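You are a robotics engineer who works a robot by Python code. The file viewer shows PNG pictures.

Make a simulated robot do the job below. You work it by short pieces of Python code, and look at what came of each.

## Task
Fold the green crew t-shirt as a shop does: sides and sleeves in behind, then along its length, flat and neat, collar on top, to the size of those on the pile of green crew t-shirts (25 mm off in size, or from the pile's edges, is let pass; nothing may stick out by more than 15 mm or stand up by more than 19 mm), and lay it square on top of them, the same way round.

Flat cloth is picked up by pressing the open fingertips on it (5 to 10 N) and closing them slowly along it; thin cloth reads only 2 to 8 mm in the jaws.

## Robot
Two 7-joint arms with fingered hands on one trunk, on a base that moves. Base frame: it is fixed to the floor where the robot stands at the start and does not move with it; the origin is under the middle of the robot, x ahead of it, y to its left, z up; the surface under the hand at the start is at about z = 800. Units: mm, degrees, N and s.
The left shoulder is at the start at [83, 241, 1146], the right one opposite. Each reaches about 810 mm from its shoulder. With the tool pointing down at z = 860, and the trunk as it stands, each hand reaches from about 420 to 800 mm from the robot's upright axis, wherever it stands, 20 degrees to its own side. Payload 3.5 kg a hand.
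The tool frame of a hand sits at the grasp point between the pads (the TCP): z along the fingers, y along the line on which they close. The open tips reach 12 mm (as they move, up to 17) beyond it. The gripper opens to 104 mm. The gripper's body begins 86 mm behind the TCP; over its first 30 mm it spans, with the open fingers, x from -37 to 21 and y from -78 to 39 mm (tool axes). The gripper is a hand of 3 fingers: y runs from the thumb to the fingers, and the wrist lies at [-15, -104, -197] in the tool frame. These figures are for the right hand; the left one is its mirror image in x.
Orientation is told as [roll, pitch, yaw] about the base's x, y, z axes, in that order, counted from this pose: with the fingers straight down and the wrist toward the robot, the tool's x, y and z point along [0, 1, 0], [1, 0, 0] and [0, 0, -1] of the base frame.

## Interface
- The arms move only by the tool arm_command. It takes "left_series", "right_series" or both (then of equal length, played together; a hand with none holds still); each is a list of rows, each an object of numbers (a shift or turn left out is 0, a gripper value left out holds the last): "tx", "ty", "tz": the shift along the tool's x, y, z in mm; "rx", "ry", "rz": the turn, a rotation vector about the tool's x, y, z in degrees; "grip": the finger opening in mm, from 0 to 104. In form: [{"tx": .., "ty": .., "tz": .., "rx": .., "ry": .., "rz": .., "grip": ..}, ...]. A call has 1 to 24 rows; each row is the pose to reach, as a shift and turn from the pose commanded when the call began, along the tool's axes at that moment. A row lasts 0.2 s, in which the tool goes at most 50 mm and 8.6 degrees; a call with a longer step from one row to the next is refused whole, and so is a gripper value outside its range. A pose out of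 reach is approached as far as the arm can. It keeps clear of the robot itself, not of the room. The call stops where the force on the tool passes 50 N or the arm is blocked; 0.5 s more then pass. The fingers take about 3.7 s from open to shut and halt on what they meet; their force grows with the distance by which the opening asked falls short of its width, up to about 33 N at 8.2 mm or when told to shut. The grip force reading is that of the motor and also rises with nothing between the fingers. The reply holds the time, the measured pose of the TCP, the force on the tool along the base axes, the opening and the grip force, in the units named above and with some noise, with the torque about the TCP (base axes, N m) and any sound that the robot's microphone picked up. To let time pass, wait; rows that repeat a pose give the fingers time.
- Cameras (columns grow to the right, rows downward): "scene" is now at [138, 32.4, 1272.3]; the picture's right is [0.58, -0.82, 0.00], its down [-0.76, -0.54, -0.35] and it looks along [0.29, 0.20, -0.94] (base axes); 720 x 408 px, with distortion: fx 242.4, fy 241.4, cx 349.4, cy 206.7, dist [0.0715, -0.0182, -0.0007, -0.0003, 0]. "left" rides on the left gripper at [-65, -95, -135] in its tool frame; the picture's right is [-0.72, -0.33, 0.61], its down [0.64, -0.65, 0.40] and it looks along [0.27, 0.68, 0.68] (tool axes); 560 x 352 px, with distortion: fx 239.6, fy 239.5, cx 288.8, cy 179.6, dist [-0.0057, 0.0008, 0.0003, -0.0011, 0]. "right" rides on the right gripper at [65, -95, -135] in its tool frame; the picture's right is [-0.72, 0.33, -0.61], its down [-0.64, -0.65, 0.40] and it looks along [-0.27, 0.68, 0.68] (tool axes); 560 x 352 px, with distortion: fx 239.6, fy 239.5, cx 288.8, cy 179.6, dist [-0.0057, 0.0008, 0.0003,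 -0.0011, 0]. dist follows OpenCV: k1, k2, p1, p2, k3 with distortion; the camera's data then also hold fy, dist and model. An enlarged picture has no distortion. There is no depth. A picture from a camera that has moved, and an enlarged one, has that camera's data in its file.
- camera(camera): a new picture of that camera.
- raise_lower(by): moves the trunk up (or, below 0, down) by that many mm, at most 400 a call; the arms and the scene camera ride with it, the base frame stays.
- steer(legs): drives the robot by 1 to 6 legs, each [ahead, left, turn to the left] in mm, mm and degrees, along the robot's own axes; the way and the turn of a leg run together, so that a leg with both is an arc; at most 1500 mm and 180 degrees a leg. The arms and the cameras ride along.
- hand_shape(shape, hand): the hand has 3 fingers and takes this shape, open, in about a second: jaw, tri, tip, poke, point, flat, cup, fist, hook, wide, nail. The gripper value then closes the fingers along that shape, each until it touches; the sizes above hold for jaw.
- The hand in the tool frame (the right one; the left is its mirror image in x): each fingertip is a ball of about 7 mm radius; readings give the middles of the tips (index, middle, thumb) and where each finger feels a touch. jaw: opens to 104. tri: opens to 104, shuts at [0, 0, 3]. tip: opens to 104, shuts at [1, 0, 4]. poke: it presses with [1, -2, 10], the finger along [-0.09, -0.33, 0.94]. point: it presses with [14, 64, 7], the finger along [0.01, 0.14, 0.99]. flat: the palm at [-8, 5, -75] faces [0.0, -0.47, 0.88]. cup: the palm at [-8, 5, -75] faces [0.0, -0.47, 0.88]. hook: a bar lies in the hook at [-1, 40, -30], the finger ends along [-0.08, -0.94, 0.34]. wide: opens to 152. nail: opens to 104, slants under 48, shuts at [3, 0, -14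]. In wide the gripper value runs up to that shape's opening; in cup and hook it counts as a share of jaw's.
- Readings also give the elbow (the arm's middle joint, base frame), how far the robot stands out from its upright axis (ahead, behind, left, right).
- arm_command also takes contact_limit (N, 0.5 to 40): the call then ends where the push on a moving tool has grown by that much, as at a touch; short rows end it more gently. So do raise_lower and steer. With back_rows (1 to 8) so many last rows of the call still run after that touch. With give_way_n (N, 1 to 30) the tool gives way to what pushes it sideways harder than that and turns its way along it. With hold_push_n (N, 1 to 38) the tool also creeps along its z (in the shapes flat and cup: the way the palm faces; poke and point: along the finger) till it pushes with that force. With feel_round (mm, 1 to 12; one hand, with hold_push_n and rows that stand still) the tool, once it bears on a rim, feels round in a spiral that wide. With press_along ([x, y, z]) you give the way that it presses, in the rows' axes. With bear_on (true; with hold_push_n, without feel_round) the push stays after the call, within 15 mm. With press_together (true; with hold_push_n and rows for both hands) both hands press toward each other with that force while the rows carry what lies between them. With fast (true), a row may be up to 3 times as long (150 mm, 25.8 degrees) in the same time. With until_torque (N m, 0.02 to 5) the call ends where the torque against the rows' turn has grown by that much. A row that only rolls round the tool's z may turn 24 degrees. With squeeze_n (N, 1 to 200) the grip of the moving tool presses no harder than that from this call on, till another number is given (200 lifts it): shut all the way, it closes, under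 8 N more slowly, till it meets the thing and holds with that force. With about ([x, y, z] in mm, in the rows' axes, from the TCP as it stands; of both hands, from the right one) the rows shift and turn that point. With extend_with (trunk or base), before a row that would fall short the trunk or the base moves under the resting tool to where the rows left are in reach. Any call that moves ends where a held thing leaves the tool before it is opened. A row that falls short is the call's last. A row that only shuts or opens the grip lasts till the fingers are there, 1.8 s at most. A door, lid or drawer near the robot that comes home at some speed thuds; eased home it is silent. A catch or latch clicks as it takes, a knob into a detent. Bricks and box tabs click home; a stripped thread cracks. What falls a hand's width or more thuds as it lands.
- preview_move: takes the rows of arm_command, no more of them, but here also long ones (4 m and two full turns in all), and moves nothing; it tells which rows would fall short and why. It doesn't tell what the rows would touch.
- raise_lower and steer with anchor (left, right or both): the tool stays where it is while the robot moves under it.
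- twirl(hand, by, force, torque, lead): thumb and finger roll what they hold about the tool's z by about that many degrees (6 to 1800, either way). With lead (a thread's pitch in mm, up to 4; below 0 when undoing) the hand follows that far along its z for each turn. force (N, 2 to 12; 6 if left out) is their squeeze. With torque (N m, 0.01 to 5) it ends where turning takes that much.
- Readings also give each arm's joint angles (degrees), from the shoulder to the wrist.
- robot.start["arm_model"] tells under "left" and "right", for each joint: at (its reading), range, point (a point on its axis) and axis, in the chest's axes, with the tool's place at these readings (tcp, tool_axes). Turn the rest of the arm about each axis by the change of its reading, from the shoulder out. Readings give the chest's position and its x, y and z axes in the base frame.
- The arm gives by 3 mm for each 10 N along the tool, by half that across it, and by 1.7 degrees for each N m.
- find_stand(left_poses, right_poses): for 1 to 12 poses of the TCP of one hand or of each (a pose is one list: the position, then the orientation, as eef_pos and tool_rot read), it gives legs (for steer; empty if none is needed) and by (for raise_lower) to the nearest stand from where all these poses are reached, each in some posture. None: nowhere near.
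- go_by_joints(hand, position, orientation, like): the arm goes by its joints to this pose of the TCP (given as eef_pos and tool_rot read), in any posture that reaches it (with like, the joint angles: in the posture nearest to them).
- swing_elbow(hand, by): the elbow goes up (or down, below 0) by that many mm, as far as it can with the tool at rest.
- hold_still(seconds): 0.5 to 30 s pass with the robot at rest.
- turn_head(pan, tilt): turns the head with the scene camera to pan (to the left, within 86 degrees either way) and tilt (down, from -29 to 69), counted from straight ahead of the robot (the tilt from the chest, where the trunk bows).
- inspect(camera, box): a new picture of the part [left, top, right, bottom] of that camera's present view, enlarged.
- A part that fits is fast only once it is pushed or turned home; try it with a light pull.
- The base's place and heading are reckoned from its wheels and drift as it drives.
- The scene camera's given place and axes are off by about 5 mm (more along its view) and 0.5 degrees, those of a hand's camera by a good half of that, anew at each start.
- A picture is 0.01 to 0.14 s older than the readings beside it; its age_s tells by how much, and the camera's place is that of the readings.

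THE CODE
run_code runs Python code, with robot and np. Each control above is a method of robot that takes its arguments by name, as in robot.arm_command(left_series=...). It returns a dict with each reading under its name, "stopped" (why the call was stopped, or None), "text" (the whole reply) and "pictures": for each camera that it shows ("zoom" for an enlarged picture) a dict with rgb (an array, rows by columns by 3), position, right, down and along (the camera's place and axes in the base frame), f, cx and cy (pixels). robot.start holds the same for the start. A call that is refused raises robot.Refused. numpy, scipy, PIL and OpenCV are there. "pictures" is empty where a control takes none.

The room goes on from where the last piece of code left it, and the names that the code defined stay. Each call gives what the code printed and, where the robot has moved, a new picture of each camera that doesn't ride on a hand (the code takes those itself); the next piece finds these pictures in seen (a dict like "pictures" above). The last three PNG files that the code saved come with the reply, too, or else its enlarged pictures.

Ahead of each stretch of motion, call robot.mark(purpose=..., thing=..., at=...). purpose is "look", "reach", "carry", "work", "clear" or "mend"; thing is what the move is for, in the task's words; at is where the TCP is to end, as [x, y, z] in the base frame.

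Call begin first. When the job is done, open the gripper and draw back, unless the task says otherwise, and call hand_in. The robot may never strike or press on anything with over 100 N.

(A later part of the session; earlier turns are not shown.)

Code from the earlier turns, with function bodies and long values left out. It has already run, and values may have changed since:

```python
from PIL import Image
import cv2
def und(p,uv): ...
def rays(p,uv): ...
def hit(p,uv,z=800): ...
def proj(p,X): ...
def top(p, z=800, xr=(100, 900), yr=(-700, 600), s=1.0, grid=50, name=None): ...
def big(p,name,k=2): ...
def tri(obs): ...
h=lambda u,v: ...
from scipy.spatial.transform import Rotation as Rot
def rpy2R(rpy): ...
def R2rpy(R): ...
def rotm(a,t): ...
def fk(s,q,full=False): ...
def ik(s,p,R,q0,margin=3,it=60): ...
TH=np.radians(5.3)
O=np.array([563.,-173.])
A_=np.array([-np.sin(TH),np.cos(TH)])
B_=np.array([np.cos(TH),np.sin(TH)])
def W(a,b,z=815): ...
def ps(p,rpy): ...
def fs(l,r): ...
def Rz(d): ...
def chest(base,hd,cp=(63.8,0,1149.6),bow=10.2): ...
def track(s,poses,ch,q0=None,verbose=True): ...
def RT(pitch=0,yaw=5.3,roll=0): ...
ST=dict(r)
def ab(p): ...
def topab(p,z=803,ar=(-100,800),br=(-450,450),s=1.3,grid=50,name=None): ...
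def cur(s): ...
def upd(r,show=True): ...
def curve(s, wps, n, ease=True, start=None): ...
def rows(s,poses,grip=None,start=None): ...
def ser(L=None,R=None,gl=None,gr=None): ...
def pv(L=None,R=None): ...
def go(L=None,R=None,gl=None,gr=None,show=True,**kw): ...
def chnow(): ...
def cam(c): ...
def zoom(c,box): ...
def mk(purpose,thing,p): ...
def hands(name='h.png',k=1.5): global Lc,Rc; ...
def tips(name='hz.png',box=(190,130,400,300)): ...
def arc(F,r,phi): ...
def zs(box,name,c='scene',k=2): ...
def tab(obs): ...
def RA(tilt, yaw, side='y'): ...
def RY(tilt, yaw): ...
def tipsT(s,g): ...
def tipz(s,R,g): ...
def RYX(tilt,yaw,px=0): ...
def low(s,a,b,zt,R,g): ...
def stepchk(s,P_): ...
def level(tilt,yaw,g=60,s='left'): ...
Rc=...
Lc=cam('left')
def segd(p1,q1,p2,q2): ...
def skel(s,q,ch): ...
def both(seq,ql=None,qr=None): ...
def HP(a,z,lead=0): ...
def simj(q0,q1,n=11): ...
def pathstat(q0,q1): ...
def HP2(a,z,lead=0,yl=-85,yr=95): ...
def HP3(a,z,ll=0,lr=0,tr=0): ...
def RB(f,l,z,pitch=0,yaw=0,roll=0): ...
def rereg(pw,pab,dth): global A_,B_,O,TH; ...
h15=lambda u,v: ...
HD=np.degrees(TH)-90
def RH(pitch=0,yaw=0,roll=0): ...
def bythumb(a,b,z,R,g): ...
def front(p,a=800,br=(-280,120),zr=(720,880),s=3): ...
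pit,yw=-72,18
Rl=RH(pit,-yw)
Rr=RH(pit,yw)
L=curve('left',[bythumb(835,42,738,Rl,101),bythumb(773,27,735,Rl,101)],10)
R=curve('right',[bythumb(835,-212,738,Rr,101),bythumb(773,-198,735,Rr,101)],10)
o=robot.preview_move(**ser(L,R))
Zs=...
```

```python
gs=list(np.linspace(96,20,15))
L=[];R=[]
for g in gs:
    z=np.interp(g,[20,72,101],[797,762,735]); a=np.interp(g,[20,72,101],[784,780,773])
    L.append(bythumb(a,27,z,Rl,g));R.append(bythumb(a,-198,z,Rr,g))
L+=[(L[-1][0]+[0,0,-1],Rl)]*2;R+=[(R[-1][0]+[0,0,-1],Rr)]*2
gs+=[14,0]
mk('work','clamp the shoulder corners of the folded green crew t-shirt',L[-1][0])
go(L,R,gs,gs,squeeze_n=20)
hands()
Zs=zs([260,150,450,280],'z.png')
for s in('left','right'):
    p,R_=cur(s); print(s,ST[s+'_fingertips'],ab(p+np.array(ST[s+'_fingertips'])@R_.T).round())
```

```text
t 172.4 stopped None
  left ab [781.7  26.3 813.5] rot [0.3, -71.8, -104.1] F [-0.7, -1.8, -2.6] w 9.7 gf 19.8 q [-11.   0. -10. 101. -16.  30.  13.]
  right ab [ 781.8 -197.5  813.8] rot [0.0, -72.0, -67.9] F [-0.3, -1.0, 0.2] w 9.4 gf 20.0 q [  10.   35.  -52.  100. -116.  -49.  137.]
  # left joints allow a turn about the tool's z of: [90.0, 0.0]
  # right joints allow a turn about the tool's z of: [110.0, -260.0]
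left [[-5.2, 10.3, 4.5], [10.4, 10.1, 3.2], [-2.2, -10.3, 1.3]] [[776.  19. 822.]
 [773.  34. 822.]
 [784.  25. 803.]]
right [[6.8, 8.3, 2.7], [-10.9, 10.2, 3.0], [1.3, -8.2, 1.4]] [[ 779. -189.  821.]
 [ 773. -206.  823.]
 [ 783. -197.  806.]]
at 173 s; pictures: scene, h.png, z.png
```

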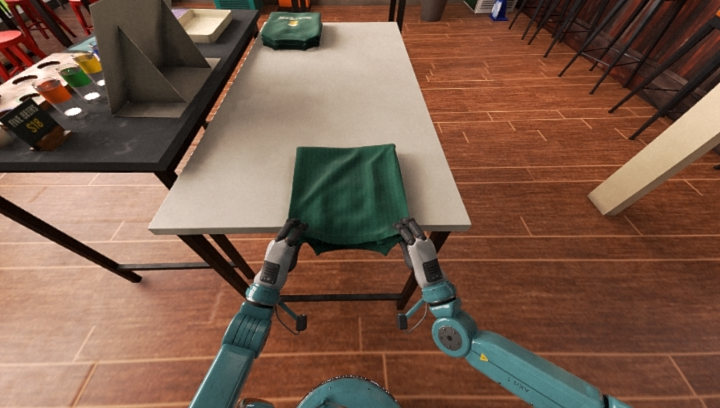

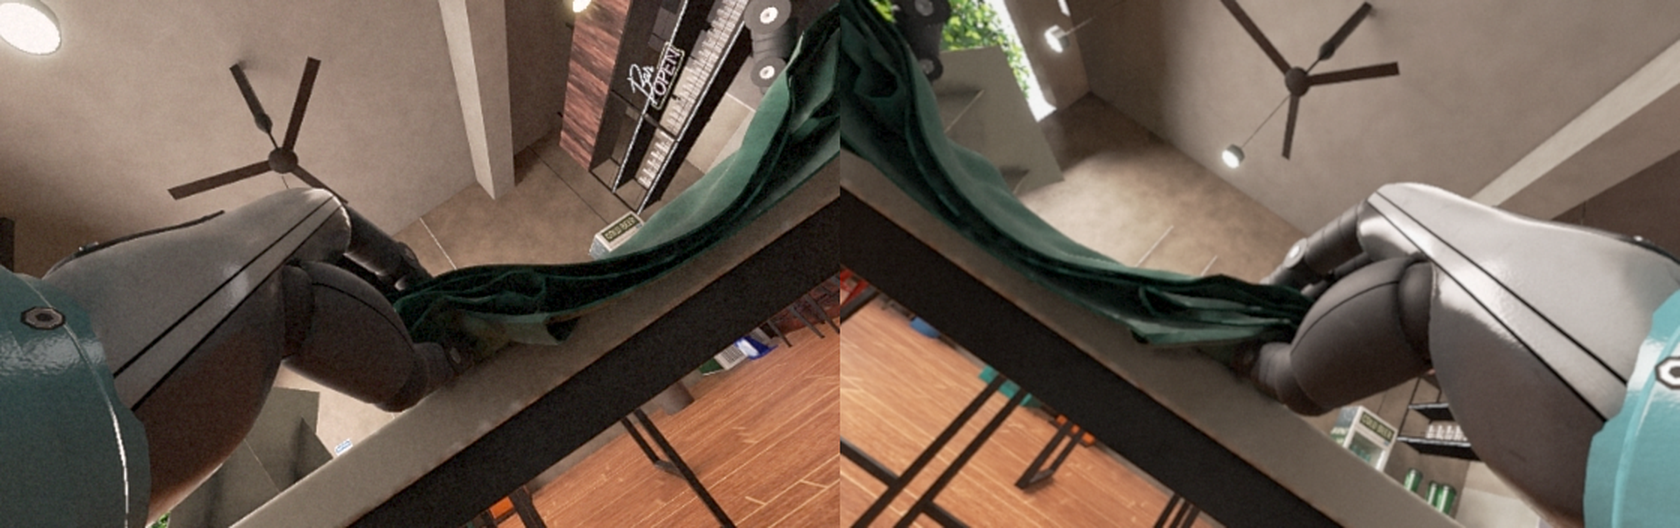

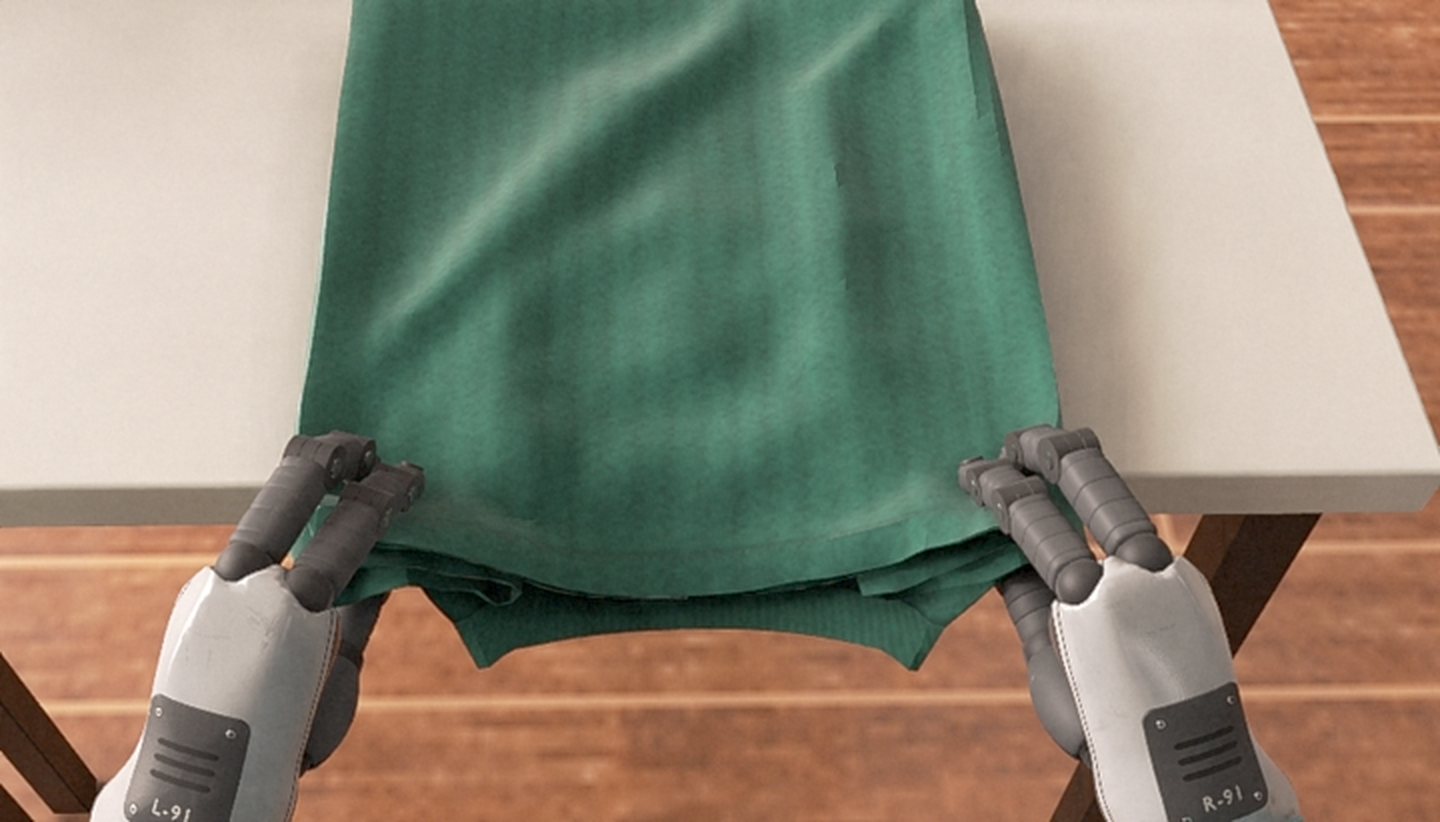

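```python
def RC(s,th,hd=None):
    return Rz(HD if hd is None else hd)@Rot.from_euler('y',th,degrees=True).as_matrix()@rpy2R([0,-72,-18 if s=='left' else 18])
def CP(a,z,th,bc=-85.5,hw=113.5): return (W(a,bc+hw,z),RC('left',th)),(W(a,bc-hw,z),RC('right',th))
wp=[CP(778,845,12),CP(765,920,38),CP(750,1020,58),CP(740,1135,70)]
L=curve('left',[w[0] for w in wp],20);R=curve('right',[w[1] for w in wp],20)
print(stepchk('left',L))
o=robot.preview_move(**ser(L,R)); print(o['text'])
ch=chnow()
ql,qr=both([(ch,L[i],R[i]) for i in range(1,20,2)])
print('lay-down')
a0=1252.5
both([(ch,*CP(a0-f,z,th)) for f,z,th in [(450,1135,72),(380,1135,75),(320,1135,80),(400,1080,90),(480,1000,100),(540,930,108),(570,885,112)]],ql,qr)
```

```text
(np.float64(21.635051744049676), np.float64(5.768398215884362))
every row is in reach
left fingertips at the last pose, as now bent (base frame): [[496.0, 531.0, 1134.0], [513.0, 531.0, 1129.0], [502.0, 549.0, 1133.0]]
right fingertips at the last pose, as now bent (base frame): [[282.0, 516.0, 1133.0], [267.0, 514.0, 1128.0], [275.0, 533.0, 1133.0]]
[780.  27. 830.] L 0 [-13   3 -12 110 -17  16  17] R 0 [   6   36  -47  110 -105  -39  127] gap 200 elb [1257.  173.  857.] [1171. -478.  889.]
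[777.  28. 853.] L 0 [-11   8 -15 121 -15  -3  21] R 0 [  2  35 -38 121 -77 -29 101] gap 201 elb [1251.  196.  857.] [1186. -475.  887.]
[772.  28. 880.] L 0 [ -6  13 -19 131 -10 -27  23] R 0 [ 12  41 -43 131 -40 -41  77] gap 201 elb [1220.  220.  854.] [1145. -502.  907.]
[766.  28. 913.] L 0 [  6  14 -20 138  -1 -55  24] R 0 [ 26  45 -45 138 -11 -57  66] gap 201 elb [1159.  226.  850.] [1090. -516.  932.]
[760.  28. 952.] L 0 [ 21  11 -18 140   7 -80  25] R 0 [ 40  44 -43 140  11 -71  62] gap 201 elb [1085.  213.  859.] [1039. -513.  956.]
[753.  28. 995.] L 0 [  36    7  -16  137   14 -101   27] R 0 [ 53  40 -39 137  30 -84  60] gap 201 elb [1009.  192.  889.] [ 992. -501.  985.]
[ 748.   28. 1037.] L 0 [  51   11  -17  132   25 -112   37] R 0 [ 64  36 -36 131  44 -94  60] gap 201 elb [948. 208. 940.] [ 954. -485. 1016.]
[ 744.   28. 1076.] L 0 [  66   21  -25  125   41 -112   52] R 0 [  73   33  -34  125   52 -101   59] gap 201 elb [ 913.  255. 1008.] [ 929. -470. 1046.]
[ 742.   28. 1110.] L 0 [  77   24  -29  119   52 -112   57] R 0 [  80   30  -33  118   57 -106   59] gap 201 elb [ 897.  270. 1058.] [ 912. -457. 1074.]
[ 740.   28. 1135.] L 0 [  84   25  -31  114   58 -112   59] R 0 [  85   28  -33  113   60 -109   59] gap 201 elb [ 889.  273. 1090.] [ 902. -447. 1096.]
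lay-down
[ 802.   28. 1135.] L 0 [  89   32  -37  125   71 -112   75] R 0 [  87   33  -34  125   71 -112   71] gap 201 elb [ 901.  307. 1118.] [ 911. -470. 1111.]
[ 872.   28. 1135.] L 0 [  96   36  -39  135   85 -112   90] R 0 [  94   38  -37  135   86 -112   87] gap 201 elb [ 910.  324. 1150.] [ 924. -493. 1143.]
[ 932.   28. 1135.] L 0 [ 103   37  -39  141  100 -111  103] R 0 [ 100   39  -36  141  100 -112  100] gap 201 elb [ 914.  328. 1179.] [ 927. -496. 1168.]
[ 852.   28. 1080.] L 0 [  88   38  -45  127   87 -107   84] R 0 [  86   39  -42  126   87 -108   81] gap 201 elb [ 916.  332. 1115.] [ 928. -495. 1107.]
[ 772.   28. 1000.] L 0 [  80   35  -51  105   79 -100   67] R 0 [  79   34  -49  104   78 -102   64] gap 201 elb [ 913.  313. 1074.] [ 923. -473. 1068.]
[712.  28. 930.] L 0 [ 79  27 -56  79  76 -96  51] R 0 [ 78  26 -53  78  75 -97  49] gap 201 elb [ 899.  275. 1058.] [ 906. -433. 1055.]
[682.  28. 885.] L 0 [ 79  20 -58  60  75 -92  41] R 0 [ 79  19 -56  59  74 -93  38] gap 201 elb [ 888.  239. 1055.] [ 894. -397. 1054.]
at 173 s; pictures: scene
```

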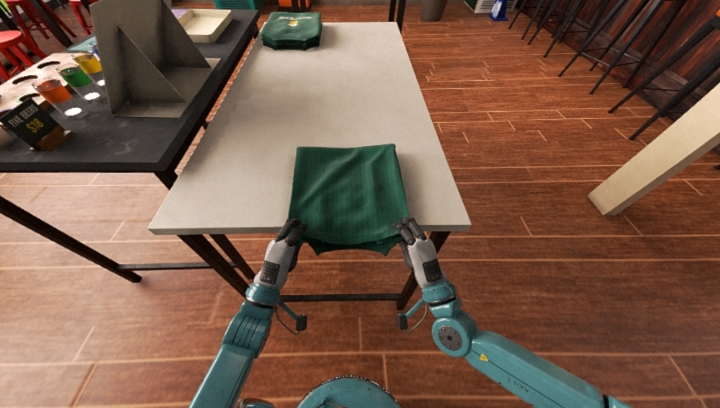

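```python
wp=[CP(776,845,12),CP(752,920,38),CP(727,1020,58),CP(715,1135,70)]
L=curve('left',[w[0] for w in wp],22);R=curve('right',[w[1] for w in wp],22)
o=robot.preview_move(**ser(L,R)); print(o['text'].split('\n')[0])
if 'every row' in o['text']:
    mk('carry','folded green crew t-shirt',L[-1][0])
    go(L,R)
    hands()
    Sc=cam('scene'); big(Sc,'z.png')
```

```text
every row is in reach
t 177.9 stopped None
  left ab [ 716.    29.5 1134.6] rot [-17.3, -3.1, -91.6] F [-1.6, 0.5, -1.0] w 3.0 gf 19.8 q [  83.   22.  -29.  109.   53. -111.   54.]
  right ab [ 715.2 -199.5 1134.5] rot [16.8, -3.1, -80.8] F [0.3, 0.2, -0.3] w 1.2 gf 19.8 q [  89.   31.  -40.  108.   63. -102.   58.]
  # left joints allow a turn about the tool's z of: [130.0, -130.0]
  # right joints allow a turn about the tool's z of: [130.0, -130.0]
at 179 s; pictures: scene, h.png, z.png
```

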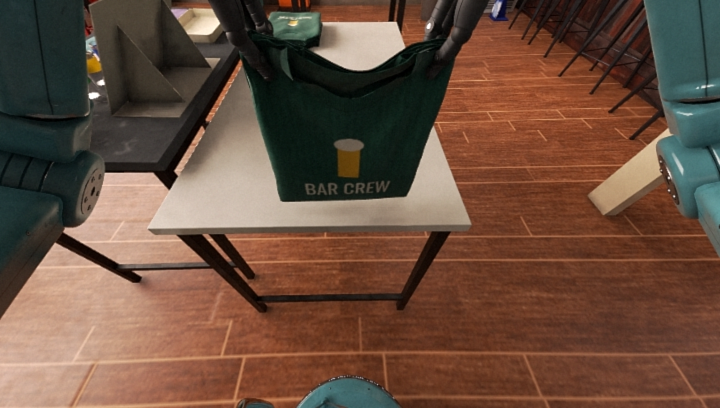

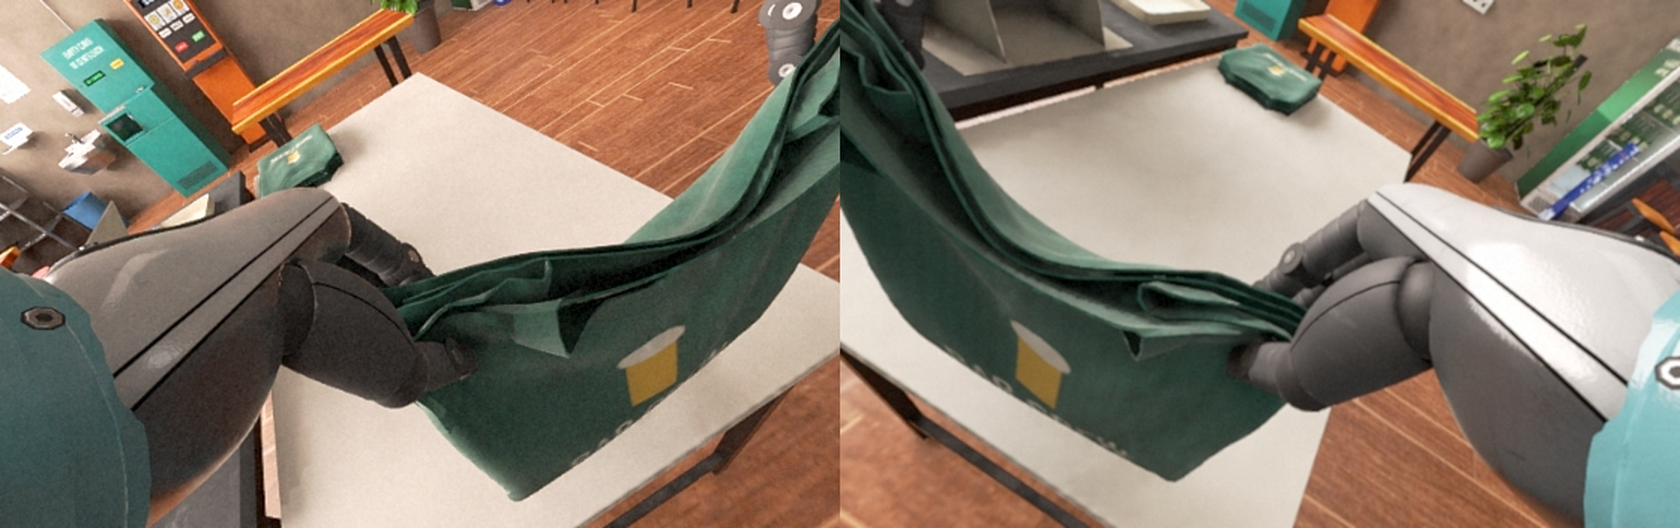

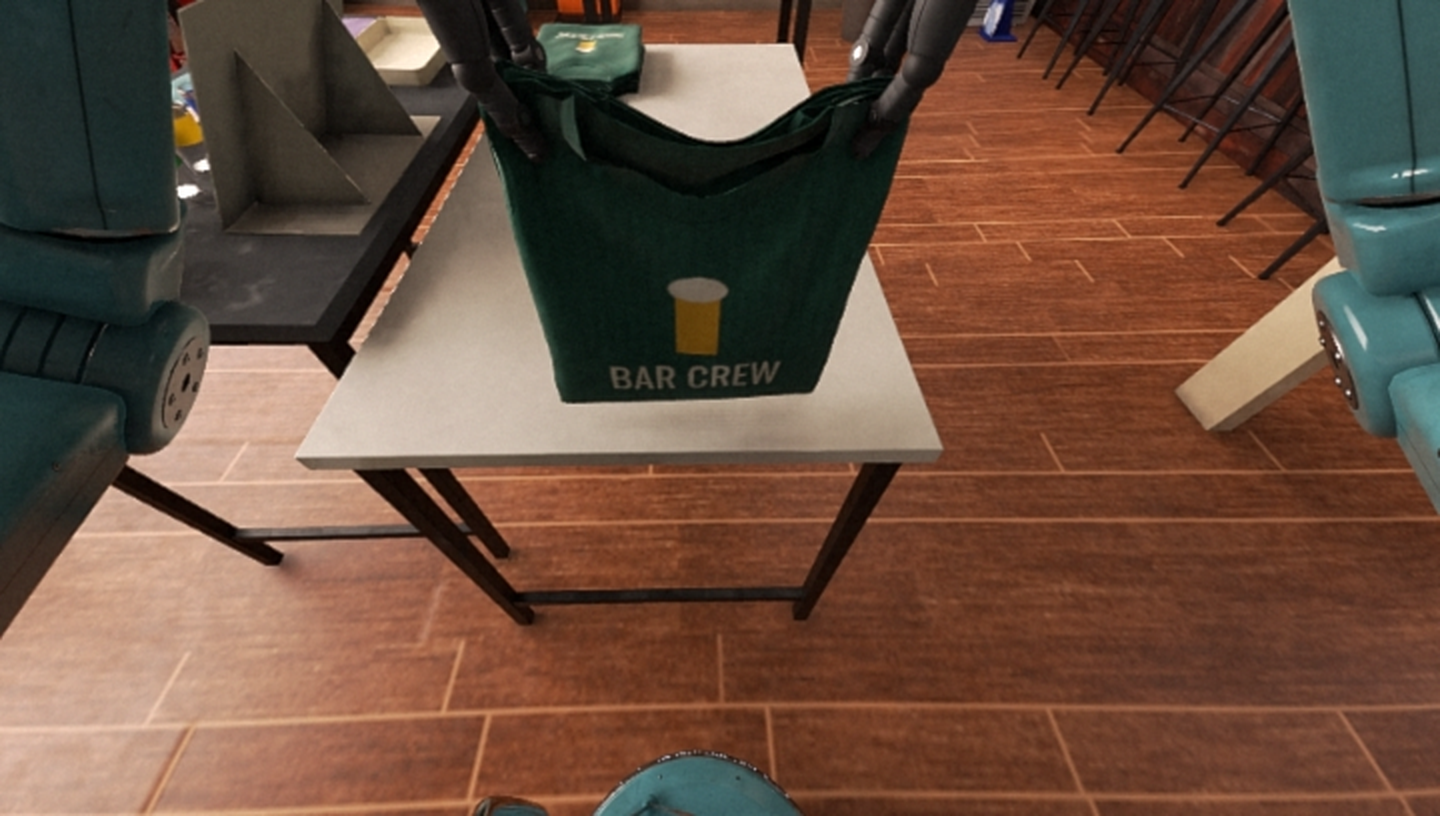

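```python
print(ST['left_fingertips'],ST['right_fingertips'],ST['stands out'])
print('post',ab(hit(Sc,[h(1175,392),h(1208,430),h(1228,431)],0)).round())
print('stools',ab(hit(Sc,[h(1262,278),h(1220,225),h(1182,187),h(1090,115)],0)).round())
print('bench legs',ab(hit(Lc,[h15(405,85),h15(285,150),h15(425,50)],0)).round(), ab(hit(Rc,[h15(1408-840,178),h15(1320-840,78),h15(1485-840,178)],0)).round())
print('bench top',tab([(Lc,h15(410,18)),(Rc,h15(1478-840,128))]),tab([(Lc,h15(234,130)),(Rc,h15(1302-840,27))]))
print('bottom',tab([(Sc,h(563,402)),(Lc,h15(518,500))]),tab([(Sc,h(813,392)),(Rc,h15(1172-840,481))]))
tips(box=(230,150,420,300))
Zs=zs([220,0,480,130],'z.png')
Zq=zs([200,0,480,60],'z2.png')
```

```text
[[-8.2, 7.1, 2.6], [10.0, 7.3, 4.1], [-2.1, -10.1, 2.2]] [[10.3, 6.9, 3.1], [-8.8, 7.6, 3.9], [1.9, -10.7, 3.0]] [590.0, 240.0, 410.0, 450.0]
post [[    3. -1677.     0.]
 [  160. -1682.     0.]
 [  164. -1738.     0.]]
stools [[ -589. -2354.     0.]
 [ -971. -2433.     0.]
 [-1306. -2466.     0.]
 [-2149. -2432.     0.]]
bench legs [[-3089.  -839.     0.]
 [-3426.   606.     0.]
 [-3723. -1368.     0.]] [[-2566.  -737.     0.]
 [-3617.   607.     0.]
 [-3905. -1669.     0.]]
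bench top (array([-1523.,  -687.,   820.]), [17.8, 17.8]) (array([-2007.,   592.,   691.]), [17.7, 17.7])
bottom (array([727.,  71., 861.]), [2.4, 2.4]) (array([ 719., -215.,  864.]), [1.0, 1.0])
at 179 s; pictures: hz.png, z.png, z2.png
```

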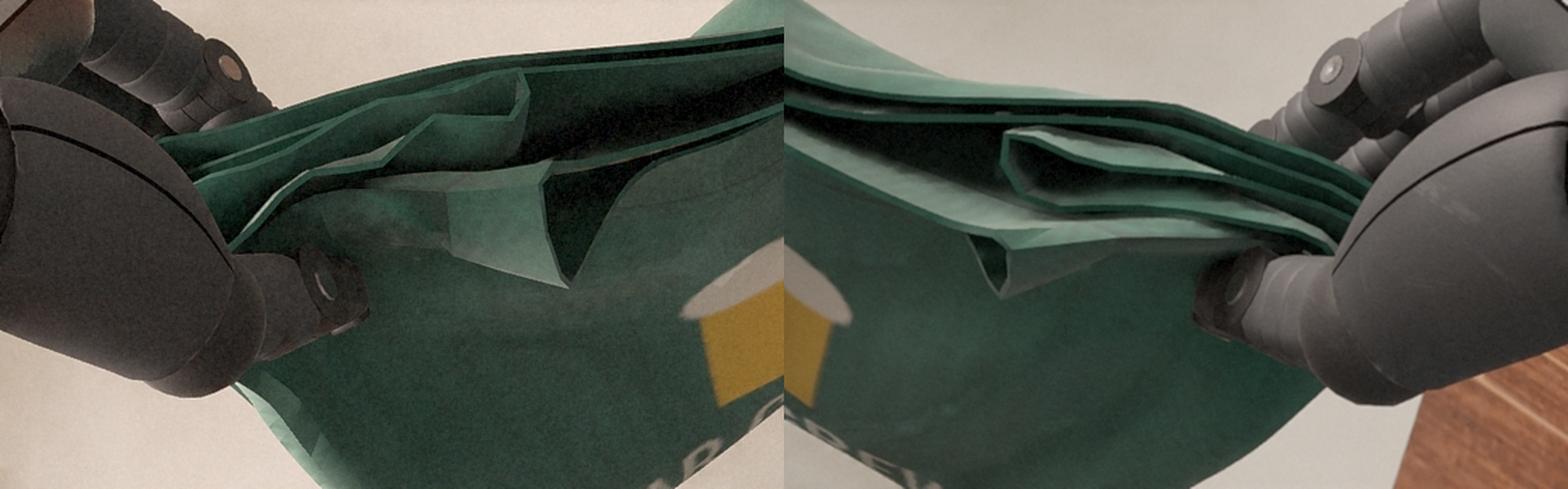

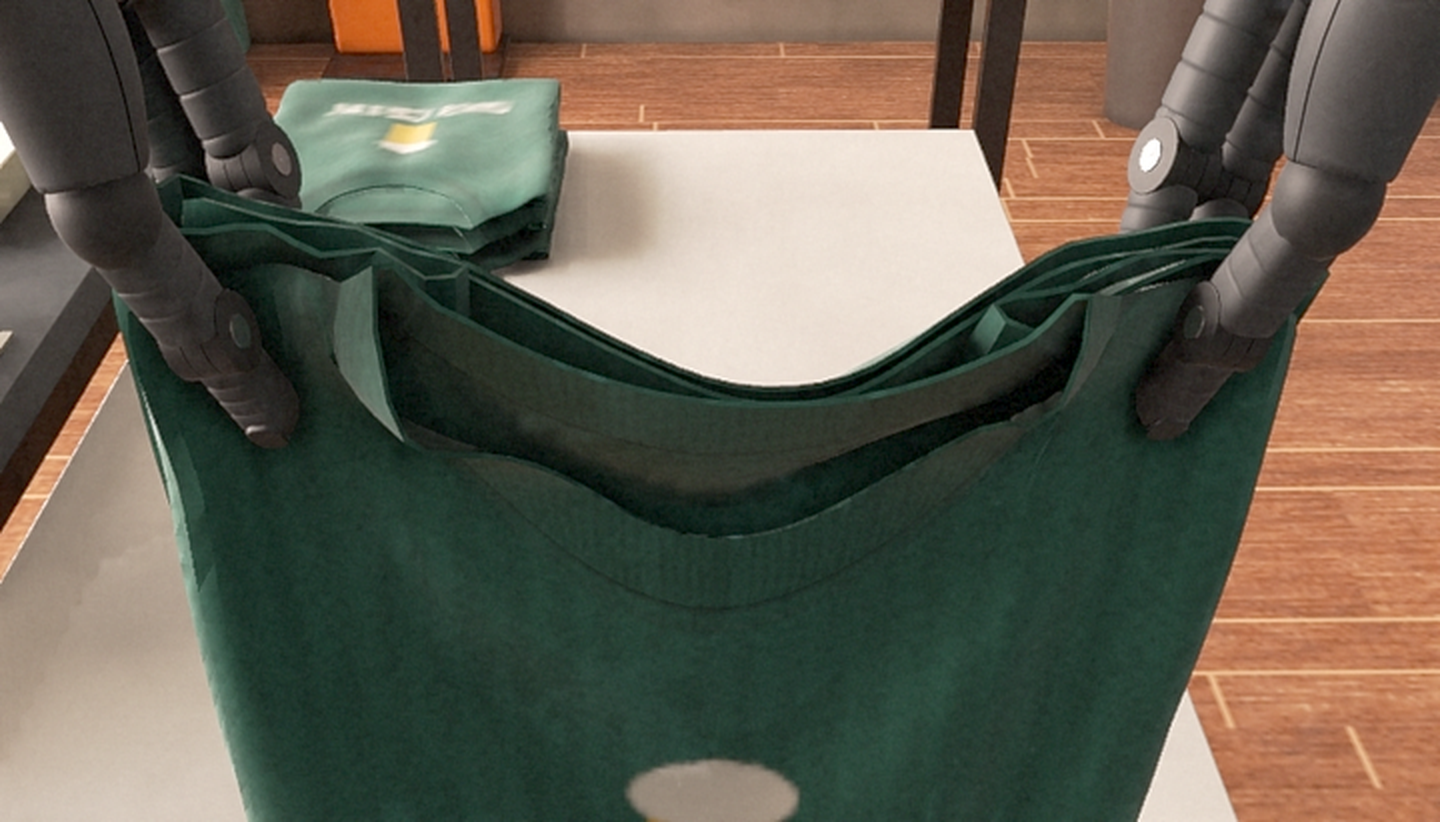

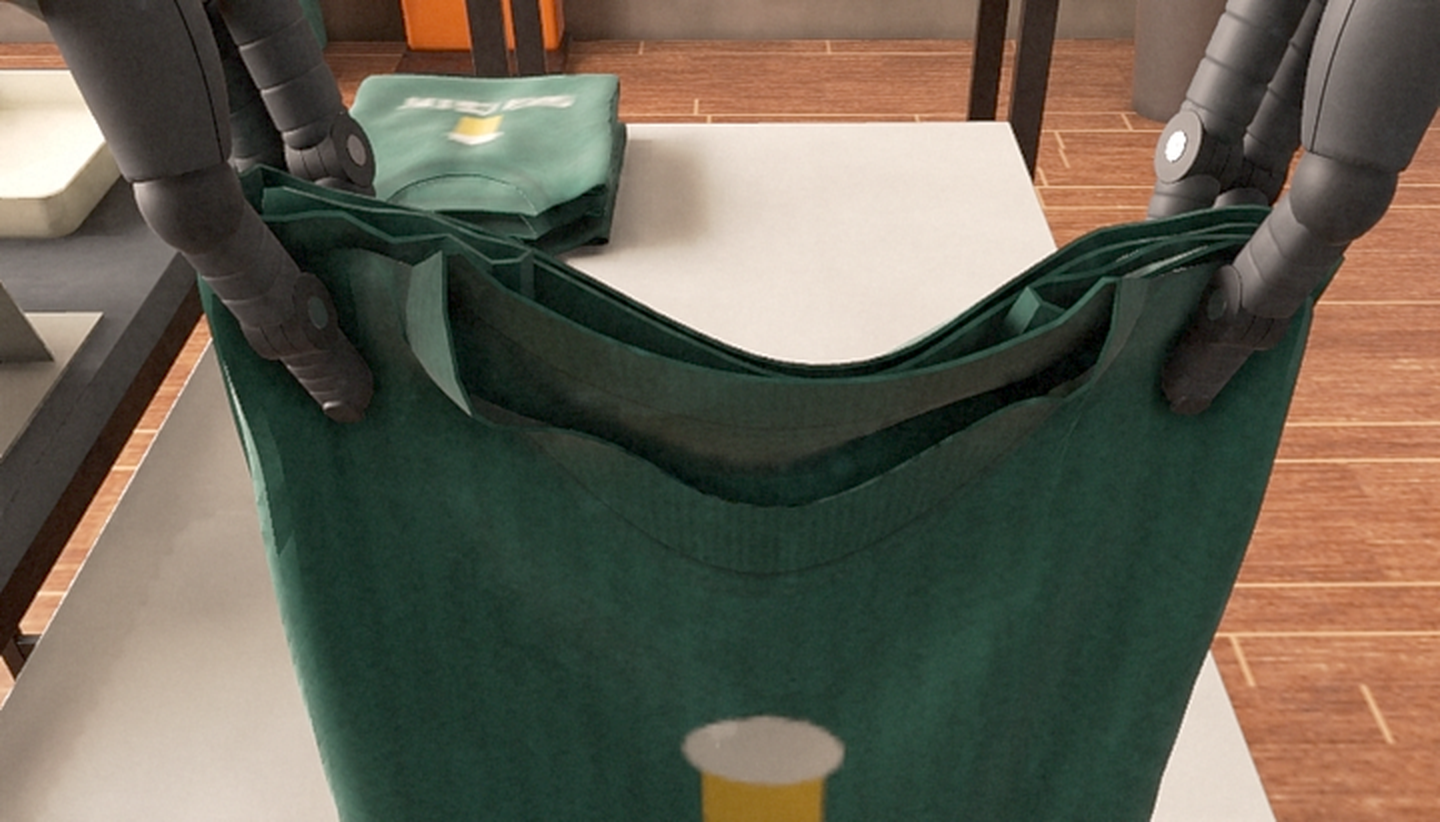

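```python
mk('carry','folded green crew t-shirt',W(-700,200,1135))
r=robot.steer(legs=[[0,-985,90.6],[-45,-1150,0]]); upd(r)
print(ST['robot x, y, heading'],ab(ST['robot x, y, heading'][:2]),np.degrees(TH))
hands()
Sc=cam('scene'); big(Sc,'z.png'); topab(Sc,z=800,ar=(-1100,300),br=(-500,600),s=0.9,grid=100,name='t.png')
```

```text
t 189.9 stopped None
  left ab [-377.  -160.9 1135. ] rot [-17.0, -2.8, 1.0] F [-0.5, -1.5, -0.6] w 0.7 gf 20.1 q [  83.   22.  -29.  108.   54. -112.   54.]
  right ab [-606.2 -149.7 1134.6] rot [16.8, -2.6, 11.8] F [-0.6, 0.0, -0.4] w 0.9 gf 19.5 q [  89.   31.  -40.  108.   63. -102.   58.]
  # cut short: leg 1
[-133.1, -753.7, 5.9] [-507.37788012 -693.11604645] 3.8684677285156837
at 191 s; pictures: scene, h.png, z.png, t.png
```

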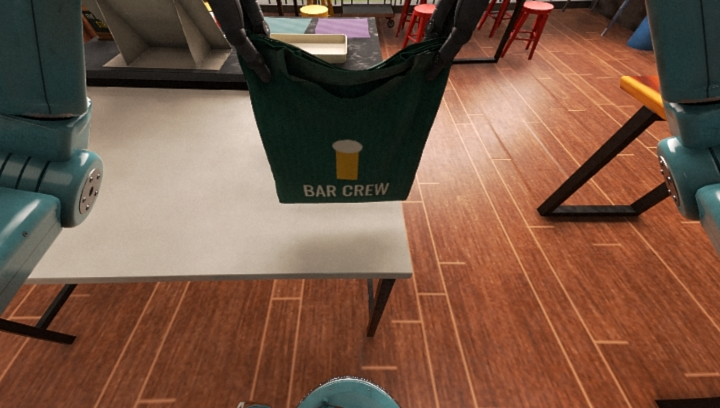

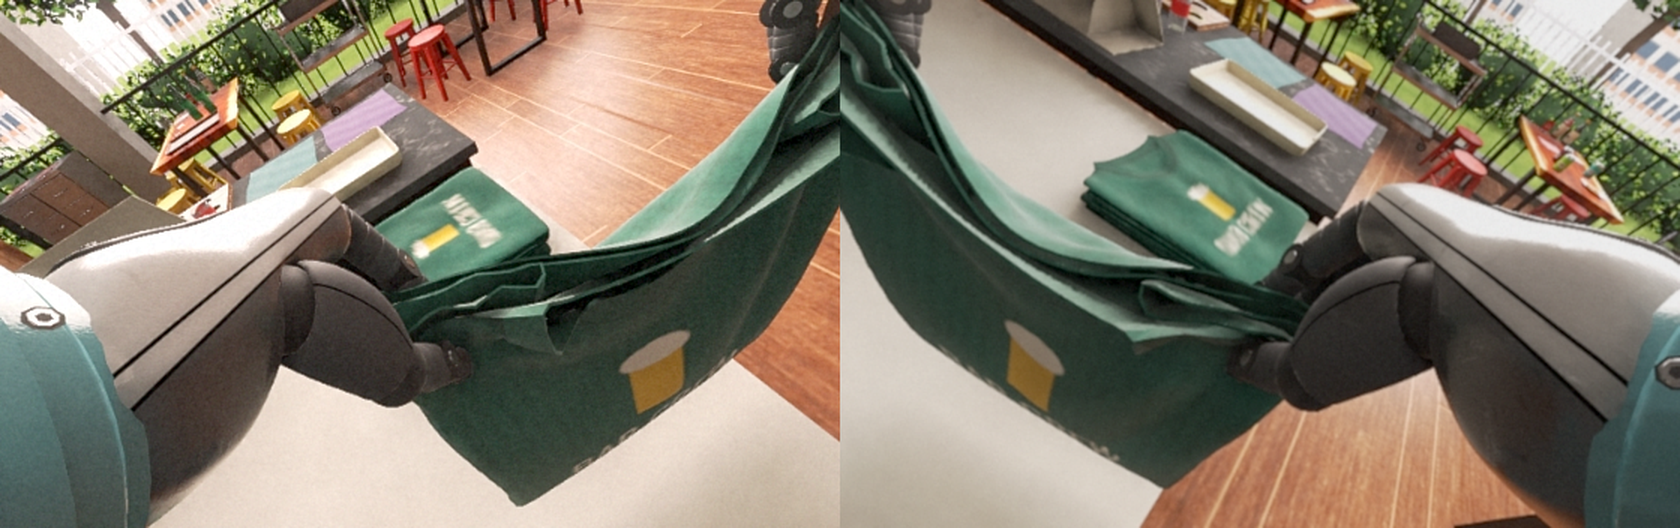

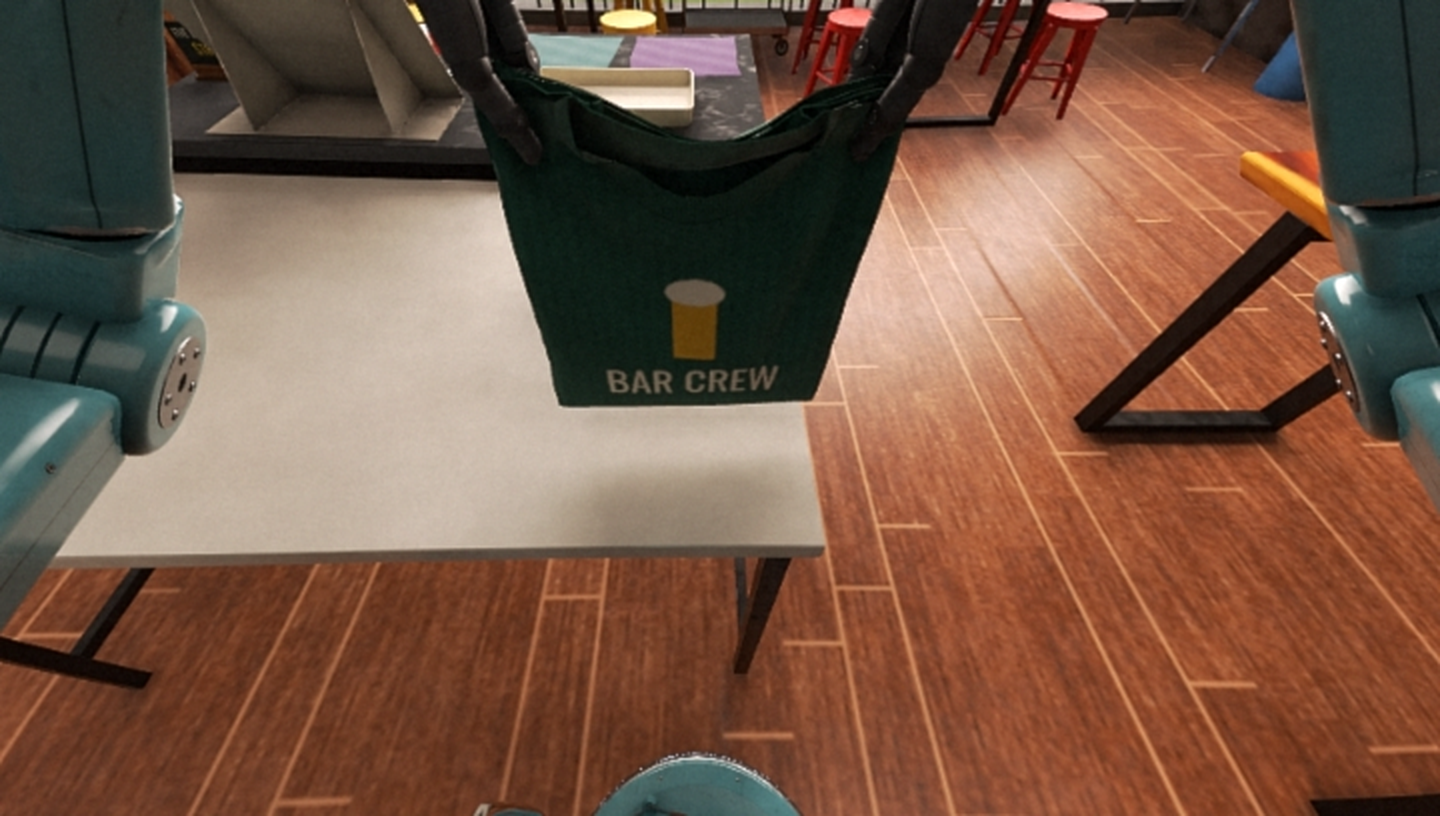

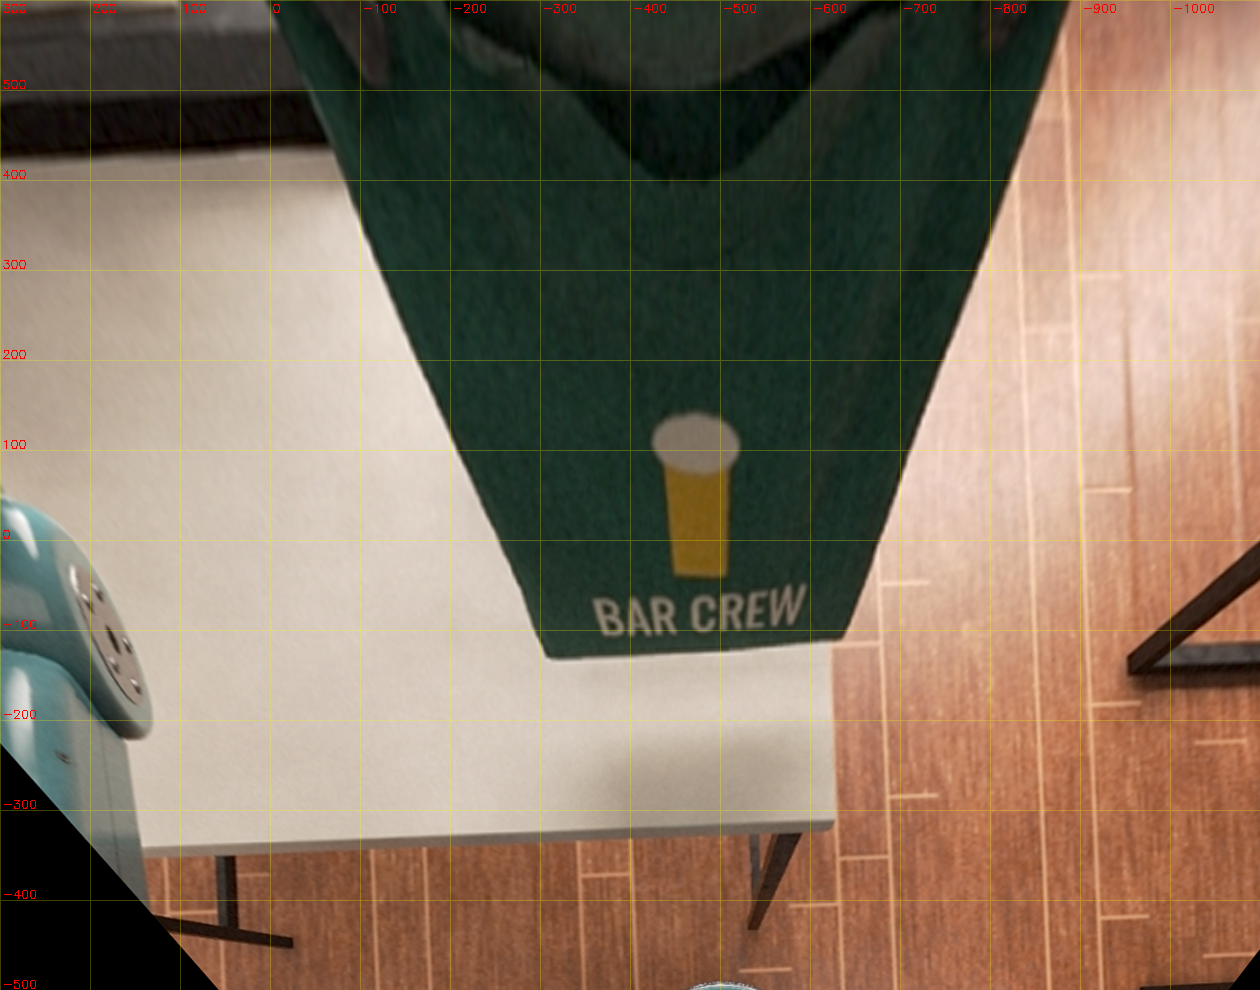

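```python
for k,v in ST.items(): print(k,v)
Sc=cam('scene'); 
a=(255*(Sc['rgb']/255.)**0.7).astype(np.uint8)
Image.fromarray(a).resize((1440,816),Image.LANCZOS).save('s.png')
hands()
print(Sc['position'],Sc['along'])
```

```text
stopped None
text time_s: 7.7
left_eef_pos: [148.6, 369.5, 1037.8]
left_tool_rot: [-0.1, -0.1, 5.2]
left_contact_force: [0.3, -0.1, 0.3]
left_ft_torque: [0.0, 0.06, 0.0]
left_width: 103.7
left_gripper_force: 0.1
left_shape: jaw
left_fingertips: [[-6.3, 58.0, 3.1], [11.6, 59.2, 4.1], [0.4, -59.3, 2.0]]
left_joint angles: [41.6, 66.1, 1.8, 139.0, 70.8, -104.9, 44.9]
left_elbow: [-103.0, 535.0, 1057.0]
right_eef_pos: [293.1, 46.2, 1123.1]
right_tool_rot: [0.0, 0.0, 5.2]
right_contact_force: [-0.2, -0.5, -0.3]
right_ft_torque: [0.07, -0.04, 0.04]
right_width: 103.7
right_gripper_force: 0.0
right_shape: jaw
right_fingertips: [[5.9, 58.4, 2.7], [-10.6, 58.4, 3.8], [0.4, -59.0, 2.7]]
right_joint angles: [119.0, 14.0, -79.2, 94.6, 72.7, -97.4, 77.9]
right_elbow: [163.0, -247.0, 1247.0]
trunk travel left (down, up): [-244.0, 511.0]
robot x, y, heading: [-226.8, 0.5, 5.0]
stands out: [600.0, 240.0, 590.0, 350.0]
chest position: [-163.3, 10.5, 1149.6]
chest axes: [[0.9801, 0.0898, -0.177], [-0.0912, 0.9958, 0.0], [0.1763, 0.0161, 0.9842]]
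head pan, tilt: [0.0, 52.1]
time_s 189.9
left_eef_pos [389.1, -587.7, 1135.0]
left_tool_rot [-17.0, -2.8, 1.0]
left_contact_force [-0.5, -1.5, -0.6]
left_ft_torque [0.14, -0.07, 0.14]
left_width 0.7
left_gripper_force 20.1
left_shape jaw
left_fingertips [[-5.3, 7.0, 4.1], [10.0, 7.3, 4.1], [1.0, -10.9, 3.0]]
left_joint angles [82.8, 21.9, -29.2, 108.5, 53.5, -111.5, 53.7]
left_elbow [195.0, -379.0, 1084.0]
right_eef_pos [415.7, -815.6, 1134.6]
right_tool_rot [16.8, -2.6, 11.8]
right_contact_force [-0.6, 0.0, -0.4]
right_ft_torque [-0.02, -0.04, -0.03]
right_width 0.9
right_gripper_force 19.5
right_shape jaw
right_fingertips [[10.3, 6.9, 3.1], [-10.3, 7.3, 4.7], [1.9, -10.7, 3.0]]
right_joint angles [88.9, 30.8, -39.6, 107.5, 62.9, -101.8, 57.6]
right_elbow [257.0, -1095.0, 1115.0]
trunk travel left (down, up) [-243.0, 511.0]
robot x, y, heading [-133.1, -753.7, 5.9]
stands out [590.0, 240.0, 410.0, 450.0]
chest position [-67.6, -747.7, 1149.1]
chest axes [[0.9789, 0.1014, -0.1774], [-0.1031, 0.9947, -0.0003], [0.1764, 0.0185, 0.9841]]
head pan, tilt [0.0, 52.1]
pictures {}
left joints allow a turn about the tool's z of [130.0, -130.0]
right joints allow a turn about the tool's z of [130.0, -130.0]
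left_mean force [0.06, -0.42, 1.07]
right_mean force [-0.33, -0.03, 1.04]
stopped in row 4 (left hand) the held thing left the tool; the commanded pose is now the measured one
left hand out of reach, approached as far as the arm can row 16 (row 16: joint 1, 2 at its end (1 is at the shoulder); short by 6.0 mm and 1.0 degrees)
cut short leg 1
[  37.8 -737.4 1292.2] [ 0.611   0.0629 -0.7891]
at 191 s; pictures: s.png, h.png
```

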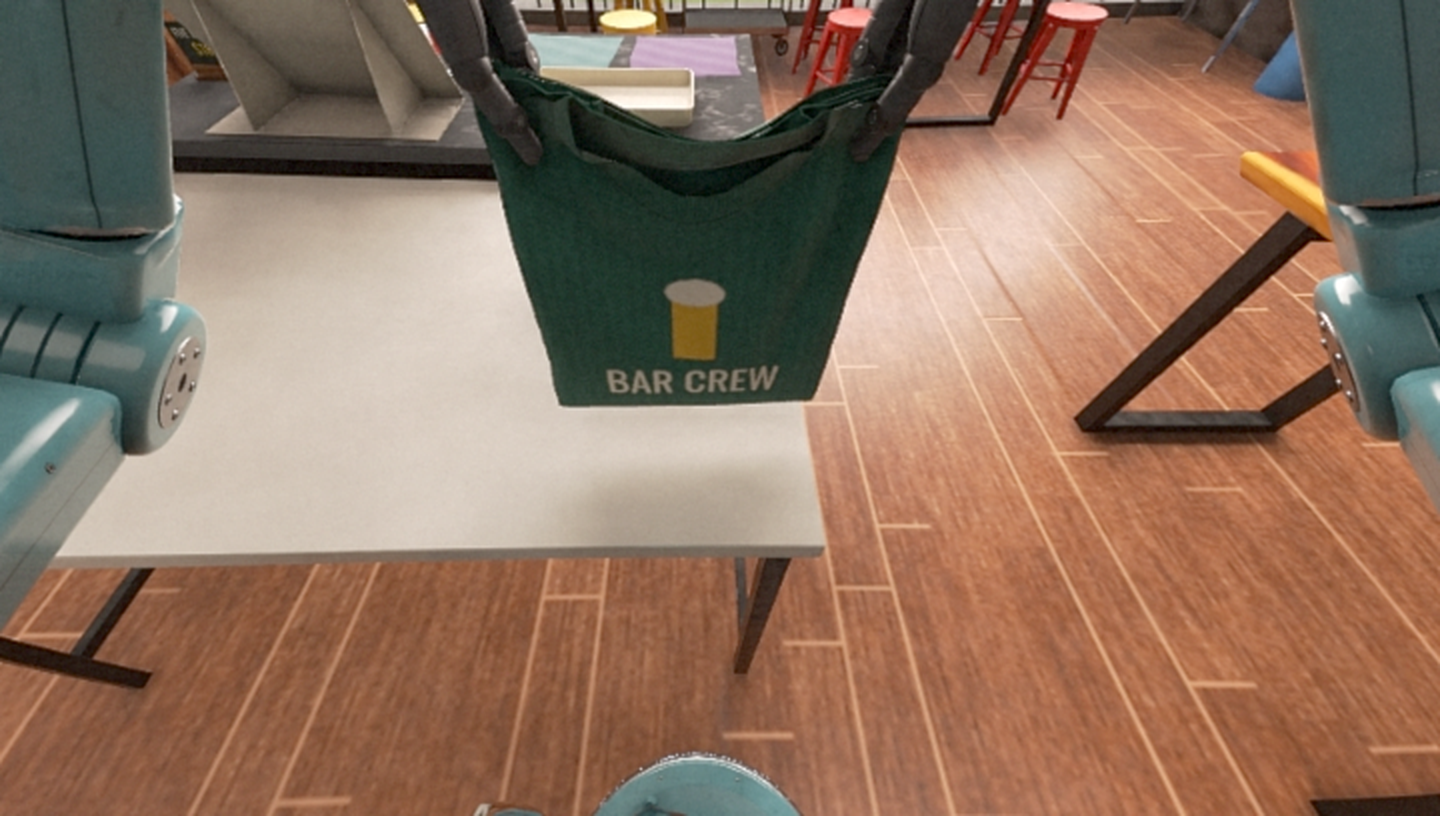

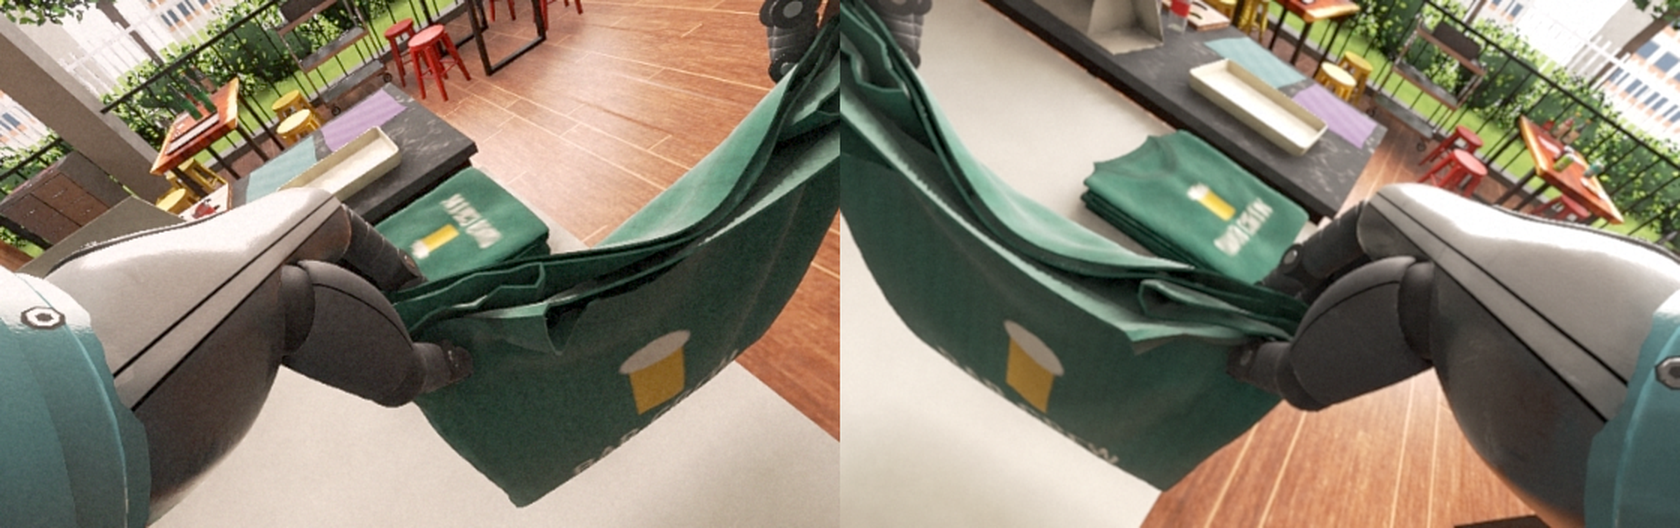

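```python
P=hit(Sc,[h(824,547),h(62,556),h(805,405)],800); q=ab(P); print(q.round())
d=q[1]-q[0]; print('edge angle',np.degrees(np.arctan2(d[1],d[0])))
ang=np.degrees(np.arctan2(P[1,1]-P[0,1],P[1,0]-P[0,0]))-90
print('world TH new',ang, 'old',np.degrees(TH))
rereg(P[0],(-670,-375),ang-np.degrees(TH))
print(ab(P).round())
x,y,hd=ST['robot x, y, heading']; print('robot',ab([x,y]).round(),hd-np.degrees(TH))
print('feet',ab(hit(Sc,[h(1080,430),h(1278,430),h(1315,810),h(742,672),h(148,685),h(905,125),h(995,123)],0)).round())
for z in (700,750,800,900,1000,1100): print(z,ab(hit(Sc,[h(1242,160),h(1315,150),h(1328,215),h(1290,215)],z)).round())
print('black',ab(hit(Sc,[h(755,40),h(763,115)],800)).round())
```

```text
[[-626. -312.  800.]
 [ 136. -340.  800.]
 [-626. -119.  800.]]
edge angle -2.1374428052934187
world TH new 6.0059105338091 old 3.8684677285156837
[[-670. -375.  800.]
 [  93. -375.  800.]
 [-677. -182.  800.]]
robot [-537. -751.] -0.10591053380910065
feet [[-1753.   357.     0.]
 [-2339.   357.     0.]
 [-1757.  -575.     0.]
 [ -640.  -348.    -0.]
 [  700.  -348.     0.]
 [-1772.  2614.     0.]
 [-2292.  2606.     0.]]
700 [[-1824.   641.   700.]
 [-2021.   683.   700.]
 [-1842.   400.   700.]
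 [-1768.   403.   700.]]
750 [[-1716.   538.   750.]
 [-1896.   576.   750.]
 [-1732.   318.   750.]
 [-1664.   320.   750.]]
800 [[-1607.   435.   800.]
 [-1771.   470.   800.]
 [-1622.   235.   800.]
 [-1560.   237.   800.]]
900 [[-1390.   228.   900.]
 [-1521.   257.   900.]
 [-1402.    69.   900.]
 [-1352.    71.   900.]]
1000 [[-1173.    22.  1000.]
 [-1270.    43.  1000.]
 [-1182.   -96.  1000.]
 [-1145.   -95.  1000.]]
1100 [[ -956.  -184.  1100.]
 [-1020.  -170.  1100.]
 [ -961.  -262.  1100.]
 [ -937.  -261.  1100.]]
black [[-708. 1215.  800.]
 [-692.  703.  800.]]
at 191 s; pictures: none, as the robot has not moved
```

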